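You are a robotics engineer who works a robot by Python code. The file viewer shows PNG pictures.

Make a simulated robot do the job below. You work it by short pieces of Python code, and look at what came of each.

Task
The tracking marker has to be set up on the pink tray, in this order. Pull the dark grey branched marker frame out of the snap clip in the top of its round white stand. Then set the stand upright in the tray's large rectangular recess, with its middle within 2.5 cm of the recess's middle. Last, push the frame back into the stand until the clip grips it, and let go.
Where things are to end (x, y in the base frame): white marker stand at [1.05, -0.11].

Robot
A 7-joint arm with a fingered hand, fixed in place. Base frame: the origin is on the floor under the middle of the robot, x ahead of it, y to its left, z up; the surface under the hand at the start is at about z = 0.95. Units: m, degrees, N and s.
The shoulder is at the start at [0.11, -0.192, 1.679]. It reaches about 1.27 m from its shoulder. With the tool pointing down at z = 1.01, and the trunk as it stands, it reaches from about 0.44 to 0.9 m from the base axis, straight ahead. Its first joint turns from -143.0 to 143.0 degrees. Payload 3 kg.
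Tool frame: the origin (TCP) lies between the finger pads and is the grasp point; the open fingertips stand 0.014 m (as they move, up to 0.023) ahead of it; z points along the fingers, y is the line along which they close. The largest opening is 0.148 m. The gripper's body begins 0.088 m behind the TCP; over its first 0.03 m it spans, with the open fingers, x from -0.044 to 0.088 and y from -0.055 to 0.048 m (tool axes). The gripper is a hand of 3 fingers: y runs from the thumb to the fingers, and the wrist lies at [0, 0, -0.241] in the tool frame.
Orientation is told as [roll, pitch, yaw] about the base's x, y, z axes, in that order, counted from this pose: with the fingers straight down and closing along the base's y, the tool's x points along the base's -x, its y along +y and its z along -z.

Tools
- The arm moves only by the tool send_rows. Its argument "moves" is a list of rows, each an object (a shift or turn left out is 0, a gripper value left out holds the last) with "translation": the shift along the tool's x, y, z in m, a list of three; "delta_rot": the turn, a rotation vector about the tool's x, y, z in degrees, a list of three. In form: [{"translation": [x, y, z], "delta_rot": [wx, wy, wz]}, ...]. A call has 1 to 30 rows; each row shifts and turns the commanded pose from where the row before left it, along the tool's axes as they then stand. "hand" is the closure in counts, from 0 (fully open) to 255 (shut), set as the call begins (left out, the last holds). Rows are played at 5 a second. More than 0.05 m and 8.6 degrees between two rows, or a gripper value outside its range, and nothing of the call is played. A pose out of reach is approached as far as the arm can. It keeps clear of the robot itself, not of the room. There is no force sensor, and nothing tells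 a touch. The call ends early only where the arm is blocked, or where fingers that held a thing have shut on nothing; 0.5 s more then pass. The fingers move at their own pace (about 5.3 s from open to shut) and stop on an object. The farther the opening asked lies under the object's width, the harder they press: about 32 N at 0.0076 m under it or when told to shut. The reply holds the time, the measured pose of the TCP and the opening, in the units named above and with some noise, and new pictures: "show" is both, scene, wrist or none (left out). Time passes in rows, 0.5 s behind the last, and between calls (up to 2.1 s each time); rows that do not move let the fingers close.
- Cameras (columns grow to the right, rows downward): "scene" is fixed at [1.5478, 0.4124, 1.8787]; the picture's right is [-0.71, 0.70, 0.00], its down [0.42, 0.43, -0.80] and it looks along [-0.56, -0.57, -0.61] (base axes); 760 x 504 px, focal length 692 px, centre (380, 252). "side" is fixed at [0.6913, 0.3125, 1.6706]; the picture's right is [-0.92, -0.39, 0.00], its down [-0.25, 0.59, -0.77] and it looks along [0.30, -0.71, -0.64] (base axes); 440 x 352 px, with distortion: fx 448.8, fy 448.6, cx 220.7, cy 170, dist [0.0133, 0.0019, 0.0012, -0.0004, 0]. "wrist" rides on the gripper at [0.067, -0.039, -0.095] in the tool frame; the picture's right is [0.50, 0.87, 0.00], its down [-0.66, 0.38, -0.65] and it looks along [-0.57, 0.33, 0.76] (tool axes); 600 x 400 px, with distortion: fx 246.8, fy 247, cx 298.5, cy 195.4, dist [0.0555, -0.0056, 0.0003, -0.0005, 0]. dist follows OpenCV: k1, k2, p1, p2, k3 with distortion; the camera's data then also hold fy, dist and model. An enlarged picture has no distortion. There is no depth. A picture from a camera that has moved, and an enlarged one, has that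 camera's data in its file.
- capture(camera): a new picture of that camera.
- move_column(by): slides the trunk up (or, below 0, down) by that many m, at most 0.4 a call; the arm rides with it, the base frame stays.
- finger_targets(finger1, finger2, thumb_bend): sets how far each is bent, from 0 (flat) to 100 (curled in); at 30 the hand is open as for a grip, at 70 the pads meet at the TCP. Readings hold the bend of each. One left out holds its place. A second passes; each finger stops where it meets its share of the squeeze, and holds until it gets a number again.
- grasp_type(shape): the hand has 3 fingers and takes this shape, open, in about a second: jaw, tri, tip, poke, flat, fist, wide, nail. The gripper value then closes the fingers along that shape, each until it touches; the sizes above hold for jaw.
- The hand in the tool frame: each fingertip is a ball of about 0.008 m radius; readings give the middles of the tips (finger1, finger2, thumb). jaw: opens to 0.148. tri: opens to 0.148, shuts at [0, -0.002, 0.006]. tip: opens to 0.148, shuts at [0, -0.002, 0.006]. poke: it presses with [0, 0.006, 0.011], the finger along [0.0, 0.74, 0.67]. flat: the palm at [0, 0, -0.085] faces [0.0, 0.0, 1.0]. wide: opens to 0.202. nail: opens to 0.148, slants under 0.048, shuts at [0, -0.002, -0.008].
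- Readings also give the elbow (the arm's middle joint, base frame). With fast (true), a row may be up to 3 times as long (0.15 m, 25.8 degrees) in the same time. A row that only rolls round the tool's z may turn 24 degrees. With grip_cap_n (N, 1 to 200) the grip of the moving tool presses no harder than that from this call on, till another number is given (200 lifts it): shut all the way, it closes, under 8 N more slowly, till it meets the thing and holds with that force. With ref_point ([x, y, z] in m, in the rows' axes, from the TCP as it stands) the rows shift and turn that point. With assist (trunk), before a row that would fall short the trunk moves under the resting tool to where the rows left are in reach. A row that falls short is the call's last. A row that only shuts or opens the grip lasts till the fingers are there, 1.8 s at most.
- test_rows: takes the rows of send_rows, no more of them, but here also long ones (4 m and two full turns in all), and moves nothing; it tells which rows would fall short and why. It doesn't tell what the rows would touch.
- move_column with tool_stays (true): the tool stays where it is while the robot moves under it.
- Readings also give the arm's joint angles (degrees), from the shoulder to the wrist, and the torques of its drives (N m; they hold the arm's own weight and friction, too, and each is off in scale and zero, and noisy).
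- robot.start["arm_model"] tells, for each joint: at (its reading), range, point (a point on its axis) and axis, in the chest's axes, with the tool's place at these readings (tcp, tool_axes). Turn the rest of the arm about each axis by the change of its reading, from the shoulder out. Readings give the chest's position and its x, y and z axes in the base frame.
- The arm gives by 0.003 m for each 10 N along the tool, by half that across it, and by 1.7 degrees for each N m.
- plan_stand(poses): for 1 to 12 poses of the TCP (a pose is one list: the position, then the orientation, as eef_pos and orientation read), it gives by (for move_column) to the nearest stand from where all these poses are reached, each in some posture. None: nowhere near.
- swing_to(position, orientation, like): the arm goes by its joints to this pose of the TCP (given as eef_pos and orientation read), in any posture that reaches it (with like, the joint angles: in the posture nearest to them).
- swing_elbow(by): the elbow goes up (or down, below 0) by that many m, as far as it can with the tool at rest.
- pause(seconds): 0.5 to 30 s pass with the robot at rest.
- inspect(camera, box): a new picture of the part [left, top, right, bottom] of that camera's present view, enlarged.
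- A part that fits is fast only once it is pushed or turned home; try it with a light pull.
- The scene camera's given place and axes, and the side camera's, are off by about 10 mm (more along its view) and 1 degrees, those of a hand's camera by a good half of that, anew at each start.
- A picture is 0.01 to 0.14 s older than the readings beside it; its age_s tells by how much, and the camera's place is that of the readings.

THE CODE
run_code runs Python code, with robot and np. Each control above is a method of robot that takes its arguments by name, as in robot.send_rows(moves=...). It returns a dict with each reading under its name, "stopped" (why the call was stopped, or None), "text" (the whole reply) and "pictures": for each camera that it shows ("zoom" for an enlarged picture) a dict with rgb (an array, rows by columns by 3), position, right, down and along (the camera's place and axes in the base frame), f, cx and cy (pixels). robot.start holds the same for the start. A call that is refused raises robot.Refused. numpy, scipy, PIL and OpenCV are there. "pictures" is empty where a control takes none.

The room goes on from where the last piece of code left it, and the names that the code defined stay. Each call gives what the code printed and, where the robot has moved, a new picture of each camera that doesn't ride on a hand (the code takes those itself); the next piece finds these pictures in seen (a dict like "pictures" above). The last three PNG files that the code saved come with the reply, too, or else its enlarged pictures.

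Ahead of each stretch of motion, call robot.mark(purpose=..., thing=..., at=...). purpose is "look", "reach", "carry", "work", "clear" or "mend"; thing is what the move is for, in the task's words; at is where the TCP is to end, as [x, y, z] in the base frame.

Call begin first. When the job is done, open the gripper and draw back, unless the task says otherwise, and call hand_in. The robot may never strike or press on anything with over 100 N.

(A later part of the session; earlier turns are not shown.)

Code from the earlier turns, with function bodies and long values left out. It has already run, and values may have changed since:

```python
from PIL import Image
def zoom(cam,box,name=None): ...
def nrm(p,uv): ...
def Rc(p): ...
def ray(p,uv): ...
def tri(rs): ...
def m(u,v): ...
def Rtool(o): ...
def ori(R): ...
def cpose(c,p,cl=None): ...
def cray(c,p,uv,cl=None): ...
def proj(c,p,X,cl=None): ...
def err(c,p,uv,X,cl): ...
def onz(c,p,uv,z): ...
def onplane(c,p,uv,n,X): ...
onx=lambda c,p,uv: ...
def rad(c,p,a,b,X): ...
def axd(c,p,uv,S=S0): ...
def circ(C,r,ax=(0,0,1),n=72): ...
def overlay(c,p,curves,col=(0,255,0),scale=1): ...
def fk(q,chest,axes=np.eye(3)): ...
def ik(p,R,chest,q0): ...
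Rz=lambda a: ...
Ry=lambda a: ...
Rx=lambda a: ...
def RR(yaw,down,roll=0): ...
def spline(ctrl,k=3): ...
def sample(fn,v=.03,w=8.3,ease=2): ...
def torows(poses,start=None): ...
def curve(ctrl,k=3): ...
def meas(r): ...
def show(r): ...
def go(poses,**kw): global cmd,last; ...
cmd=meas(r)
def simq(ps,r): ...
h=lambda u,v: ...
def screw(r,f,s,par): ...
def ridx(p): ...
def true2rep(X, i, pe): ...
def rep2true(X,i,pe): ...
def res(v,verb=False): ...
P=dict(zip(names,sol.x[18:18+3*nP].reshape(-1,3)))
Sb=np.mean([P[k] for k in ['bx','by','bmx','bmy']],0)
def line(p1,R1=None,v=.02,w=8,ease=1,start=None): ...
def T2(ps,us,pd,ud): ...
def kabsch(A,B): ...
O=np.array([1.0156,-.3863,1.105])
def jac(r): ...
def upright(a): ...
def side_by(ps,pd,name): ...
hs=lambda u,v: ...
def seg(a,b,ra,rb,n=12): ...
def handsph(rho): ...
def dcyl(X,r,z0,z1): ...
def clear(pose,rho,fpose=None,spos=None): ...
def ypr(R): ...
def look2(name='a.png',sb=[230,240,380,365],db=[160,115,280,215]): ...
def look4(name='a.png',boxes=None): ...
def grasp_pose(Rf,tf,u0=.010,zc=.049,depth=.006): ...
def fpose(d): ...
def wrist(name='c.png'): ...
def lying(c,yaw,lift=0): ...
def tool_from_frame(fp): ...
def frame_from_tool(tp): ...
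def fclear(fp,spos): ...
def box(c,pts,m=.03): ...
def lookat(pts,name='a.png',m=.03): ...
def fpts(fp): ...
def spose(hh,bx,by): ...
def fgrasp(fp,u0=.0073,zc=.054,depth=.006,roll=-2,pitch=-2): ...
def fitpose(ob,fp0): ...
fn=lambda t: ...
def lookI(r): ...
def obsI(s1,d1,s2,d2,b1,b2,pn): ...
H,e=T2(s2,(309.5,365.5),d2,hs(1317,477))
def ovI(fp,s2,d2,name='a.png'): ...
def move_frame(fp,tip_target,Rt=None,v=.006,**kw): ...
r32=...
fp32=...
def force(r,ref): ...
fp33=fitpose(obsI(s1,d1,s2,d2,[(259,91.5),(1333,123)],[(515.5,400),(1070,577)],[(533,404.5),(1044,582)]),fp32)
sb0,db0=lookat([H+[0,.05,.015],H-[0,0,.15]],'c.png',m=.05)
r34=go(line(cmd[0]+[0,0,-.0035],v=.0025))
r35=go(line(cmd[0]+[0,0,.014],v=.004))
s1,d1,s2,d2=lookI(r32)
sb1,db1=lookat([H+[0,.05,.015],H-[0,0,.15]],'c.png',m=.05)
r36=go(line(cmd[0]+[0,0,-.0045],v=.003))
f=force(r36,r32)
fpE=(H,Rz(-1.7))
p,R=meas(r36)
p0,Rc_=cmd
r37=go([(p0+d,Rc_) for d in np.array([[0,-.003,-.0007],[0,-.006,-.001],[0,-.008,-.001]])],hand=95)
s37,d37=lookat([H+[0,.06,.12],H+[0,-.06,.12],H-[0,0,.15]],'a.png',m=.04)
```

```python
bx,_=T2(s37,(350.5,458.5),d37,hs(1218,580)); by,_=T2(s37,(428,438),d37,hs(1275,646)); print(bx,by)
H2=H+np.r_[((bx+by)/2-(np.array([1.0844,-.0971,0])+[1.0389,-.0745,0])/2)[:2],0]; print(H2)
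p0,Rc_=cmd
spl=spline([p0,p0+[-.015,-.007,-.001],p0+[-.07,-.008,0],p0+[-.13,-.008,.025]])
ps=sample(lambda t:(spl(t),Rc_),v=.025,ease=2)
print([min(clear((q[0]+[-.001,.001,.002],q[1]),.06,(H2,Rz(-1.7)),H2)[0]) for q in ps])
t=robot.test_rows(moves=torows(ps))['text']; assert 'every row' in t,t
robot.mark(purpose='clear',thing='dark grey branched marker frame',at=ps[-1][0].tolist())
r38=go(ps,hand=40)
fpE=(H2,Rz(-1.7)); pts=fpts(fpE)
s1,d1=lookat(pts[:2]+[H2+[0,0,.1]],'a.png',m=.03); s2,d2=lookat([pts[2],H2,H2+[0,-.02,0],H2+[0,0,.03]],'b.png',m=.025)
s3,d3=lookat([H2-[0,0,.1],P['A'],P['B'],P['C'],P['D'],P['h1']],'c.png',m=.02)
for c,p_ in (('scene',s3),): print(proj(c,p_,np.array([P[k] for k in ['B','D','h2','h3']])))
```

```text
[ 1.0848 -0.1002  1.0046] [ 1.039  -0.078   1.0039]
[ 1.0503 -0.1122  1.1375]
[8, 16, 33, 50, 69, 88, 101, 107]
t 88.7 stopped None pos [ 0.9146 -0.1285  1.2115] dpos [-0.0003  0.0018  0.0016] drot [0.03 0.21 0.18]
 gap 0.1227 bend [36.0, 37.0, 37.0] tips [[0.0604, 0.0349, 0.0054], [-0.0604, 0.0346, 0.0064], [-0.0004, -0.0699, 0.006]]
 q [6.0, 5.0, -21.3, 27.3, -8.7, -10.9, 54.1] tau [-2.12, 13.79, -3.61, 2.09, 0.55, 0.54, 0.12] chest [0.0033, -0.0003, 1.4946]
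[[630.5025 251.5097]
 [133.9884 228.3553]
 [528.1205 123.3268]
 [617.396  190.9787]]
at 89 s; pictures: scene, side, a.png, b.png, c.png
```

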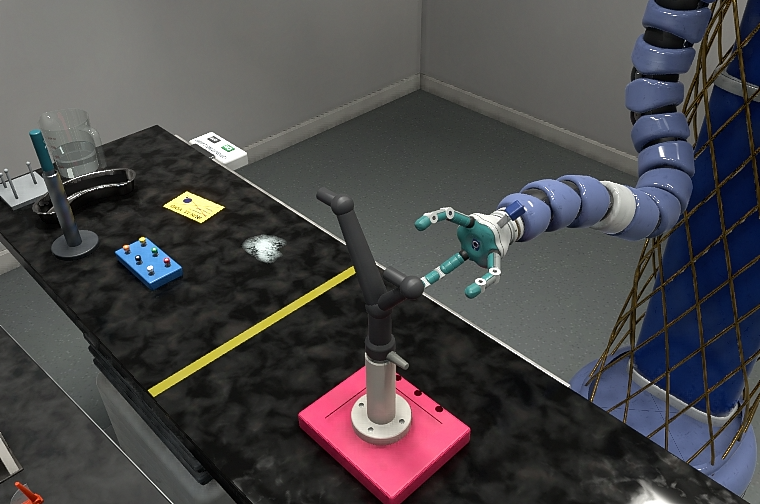

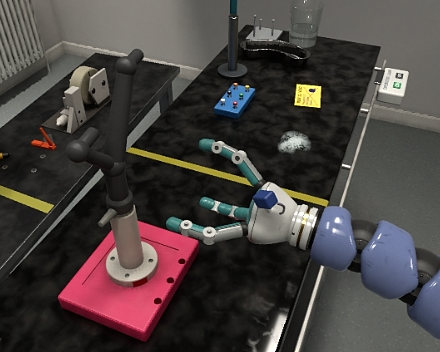

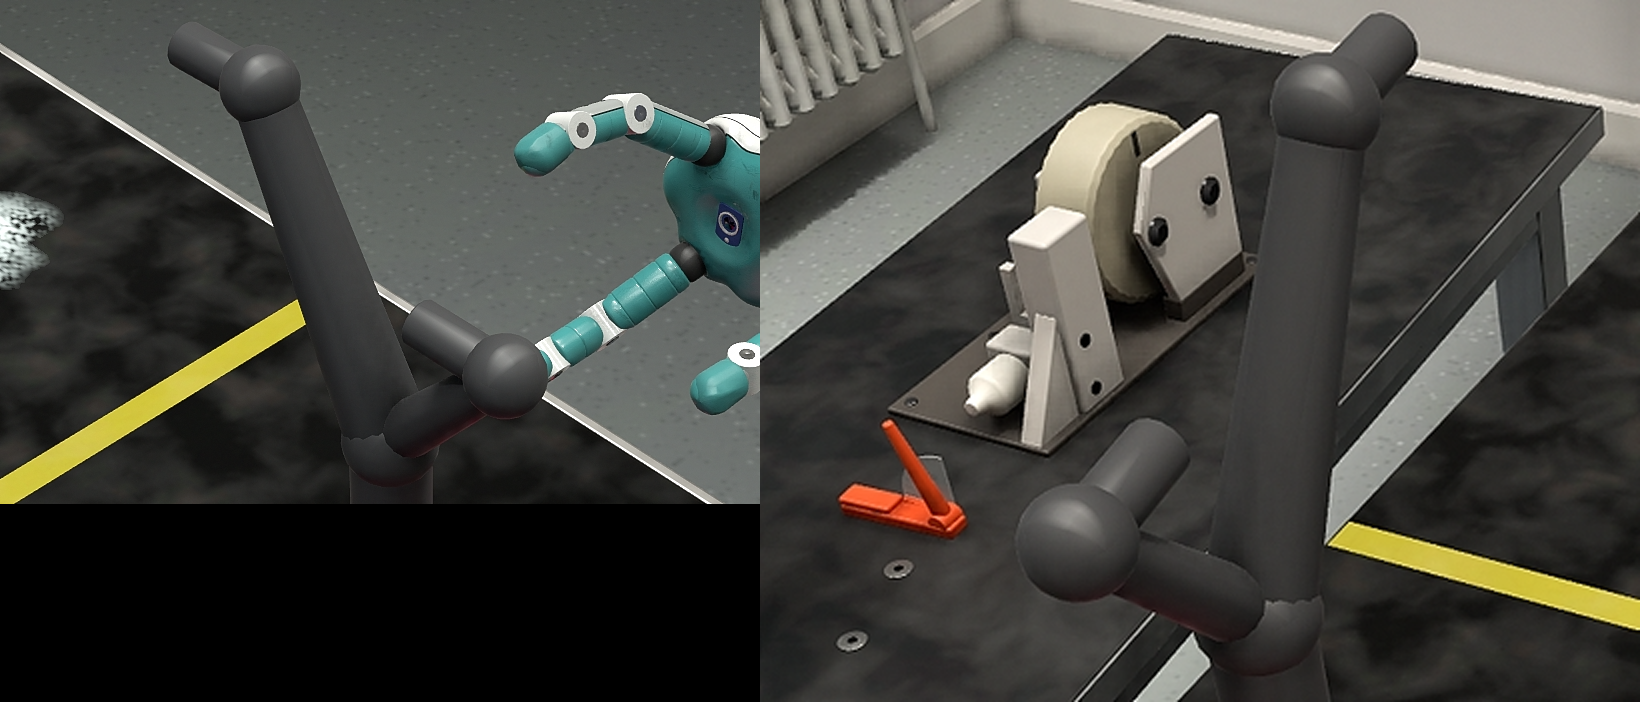

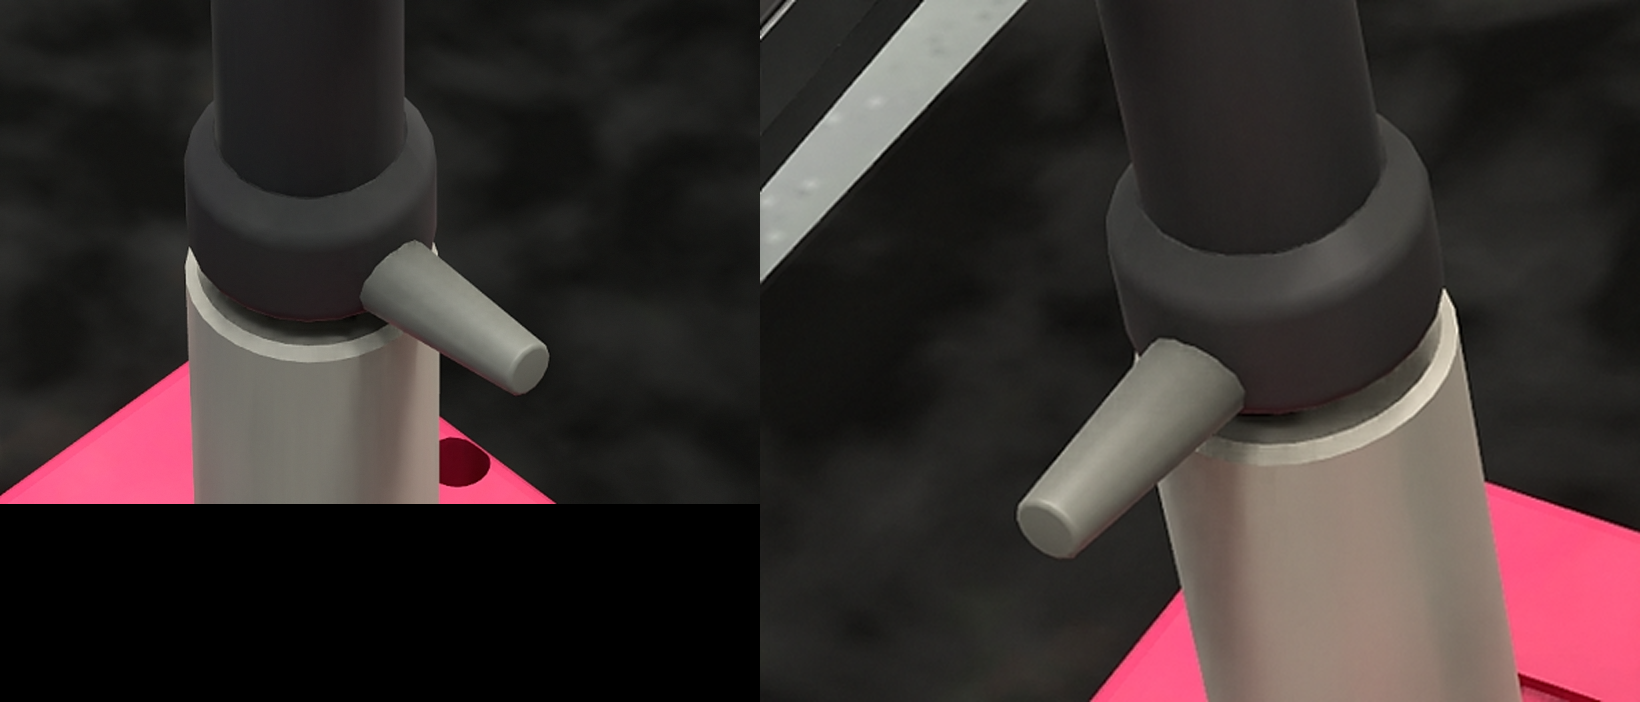

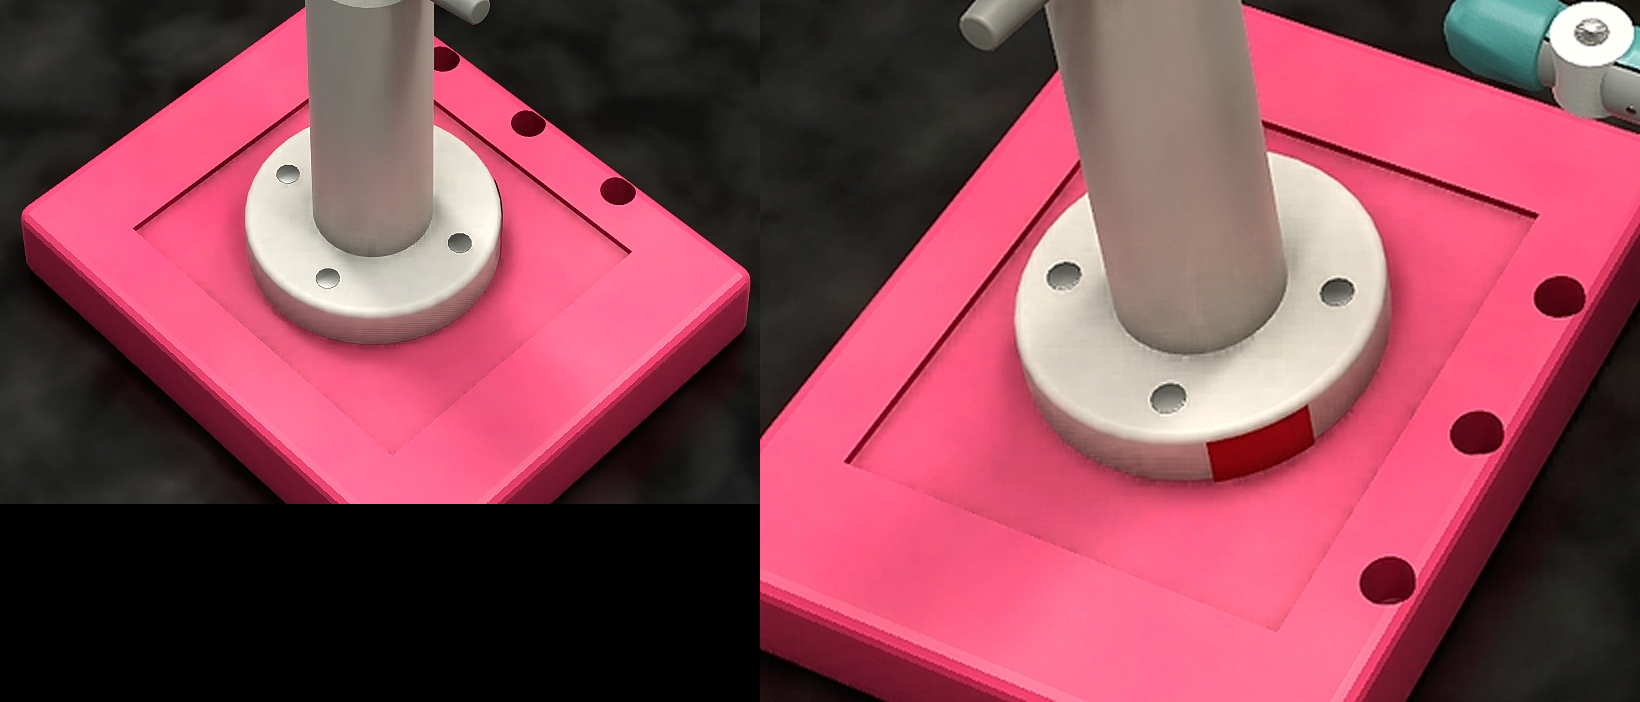

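```python
fpZ=fitpose(obsI(s1,d1,s2,d2,[(260,85),(1325,104)],[(505.5,375.5),(1077,542)],[(530,368.5),(1046,528)]),fpE)
bx,_=T2(s3,(328,278),d3,hs(1063.5,275)); by,_=T2(s3,(460,243),d3,hs(1168.5,398)); bmx=onz('side',d3,hs(1337.5,292),bx[2])
c=(bx+bmx)/2; print('base middle',c,'off recess',np.linalg.norm(c[:2]-np.mean([P[k] for k in 'ABCD'],0)[:2]),'frame over base',fpZ[0][2]-c[2],'at start',O[2]-Sb[2])
```

```text
res [-0.1 -0.7 -0.3  0.3 -0.3  0.2  0.3  0.2  0.2 -0.  -0.2  0.1] origin [ 1.0505 -0.1123  1.1377] axis [0.0003 0.0024 1.    ] ypr [-1.13  0.01 -0.14]
base middle [ 1.0503 -0.1119  1.0042] off recess 0.00333154083753359 frame over base 0.13348430374202302 at start 0.13377198196343587
at 89 s; pictures: none, as the robot has not moved
```

Request:
hand_in()

```text
Handed in.
```

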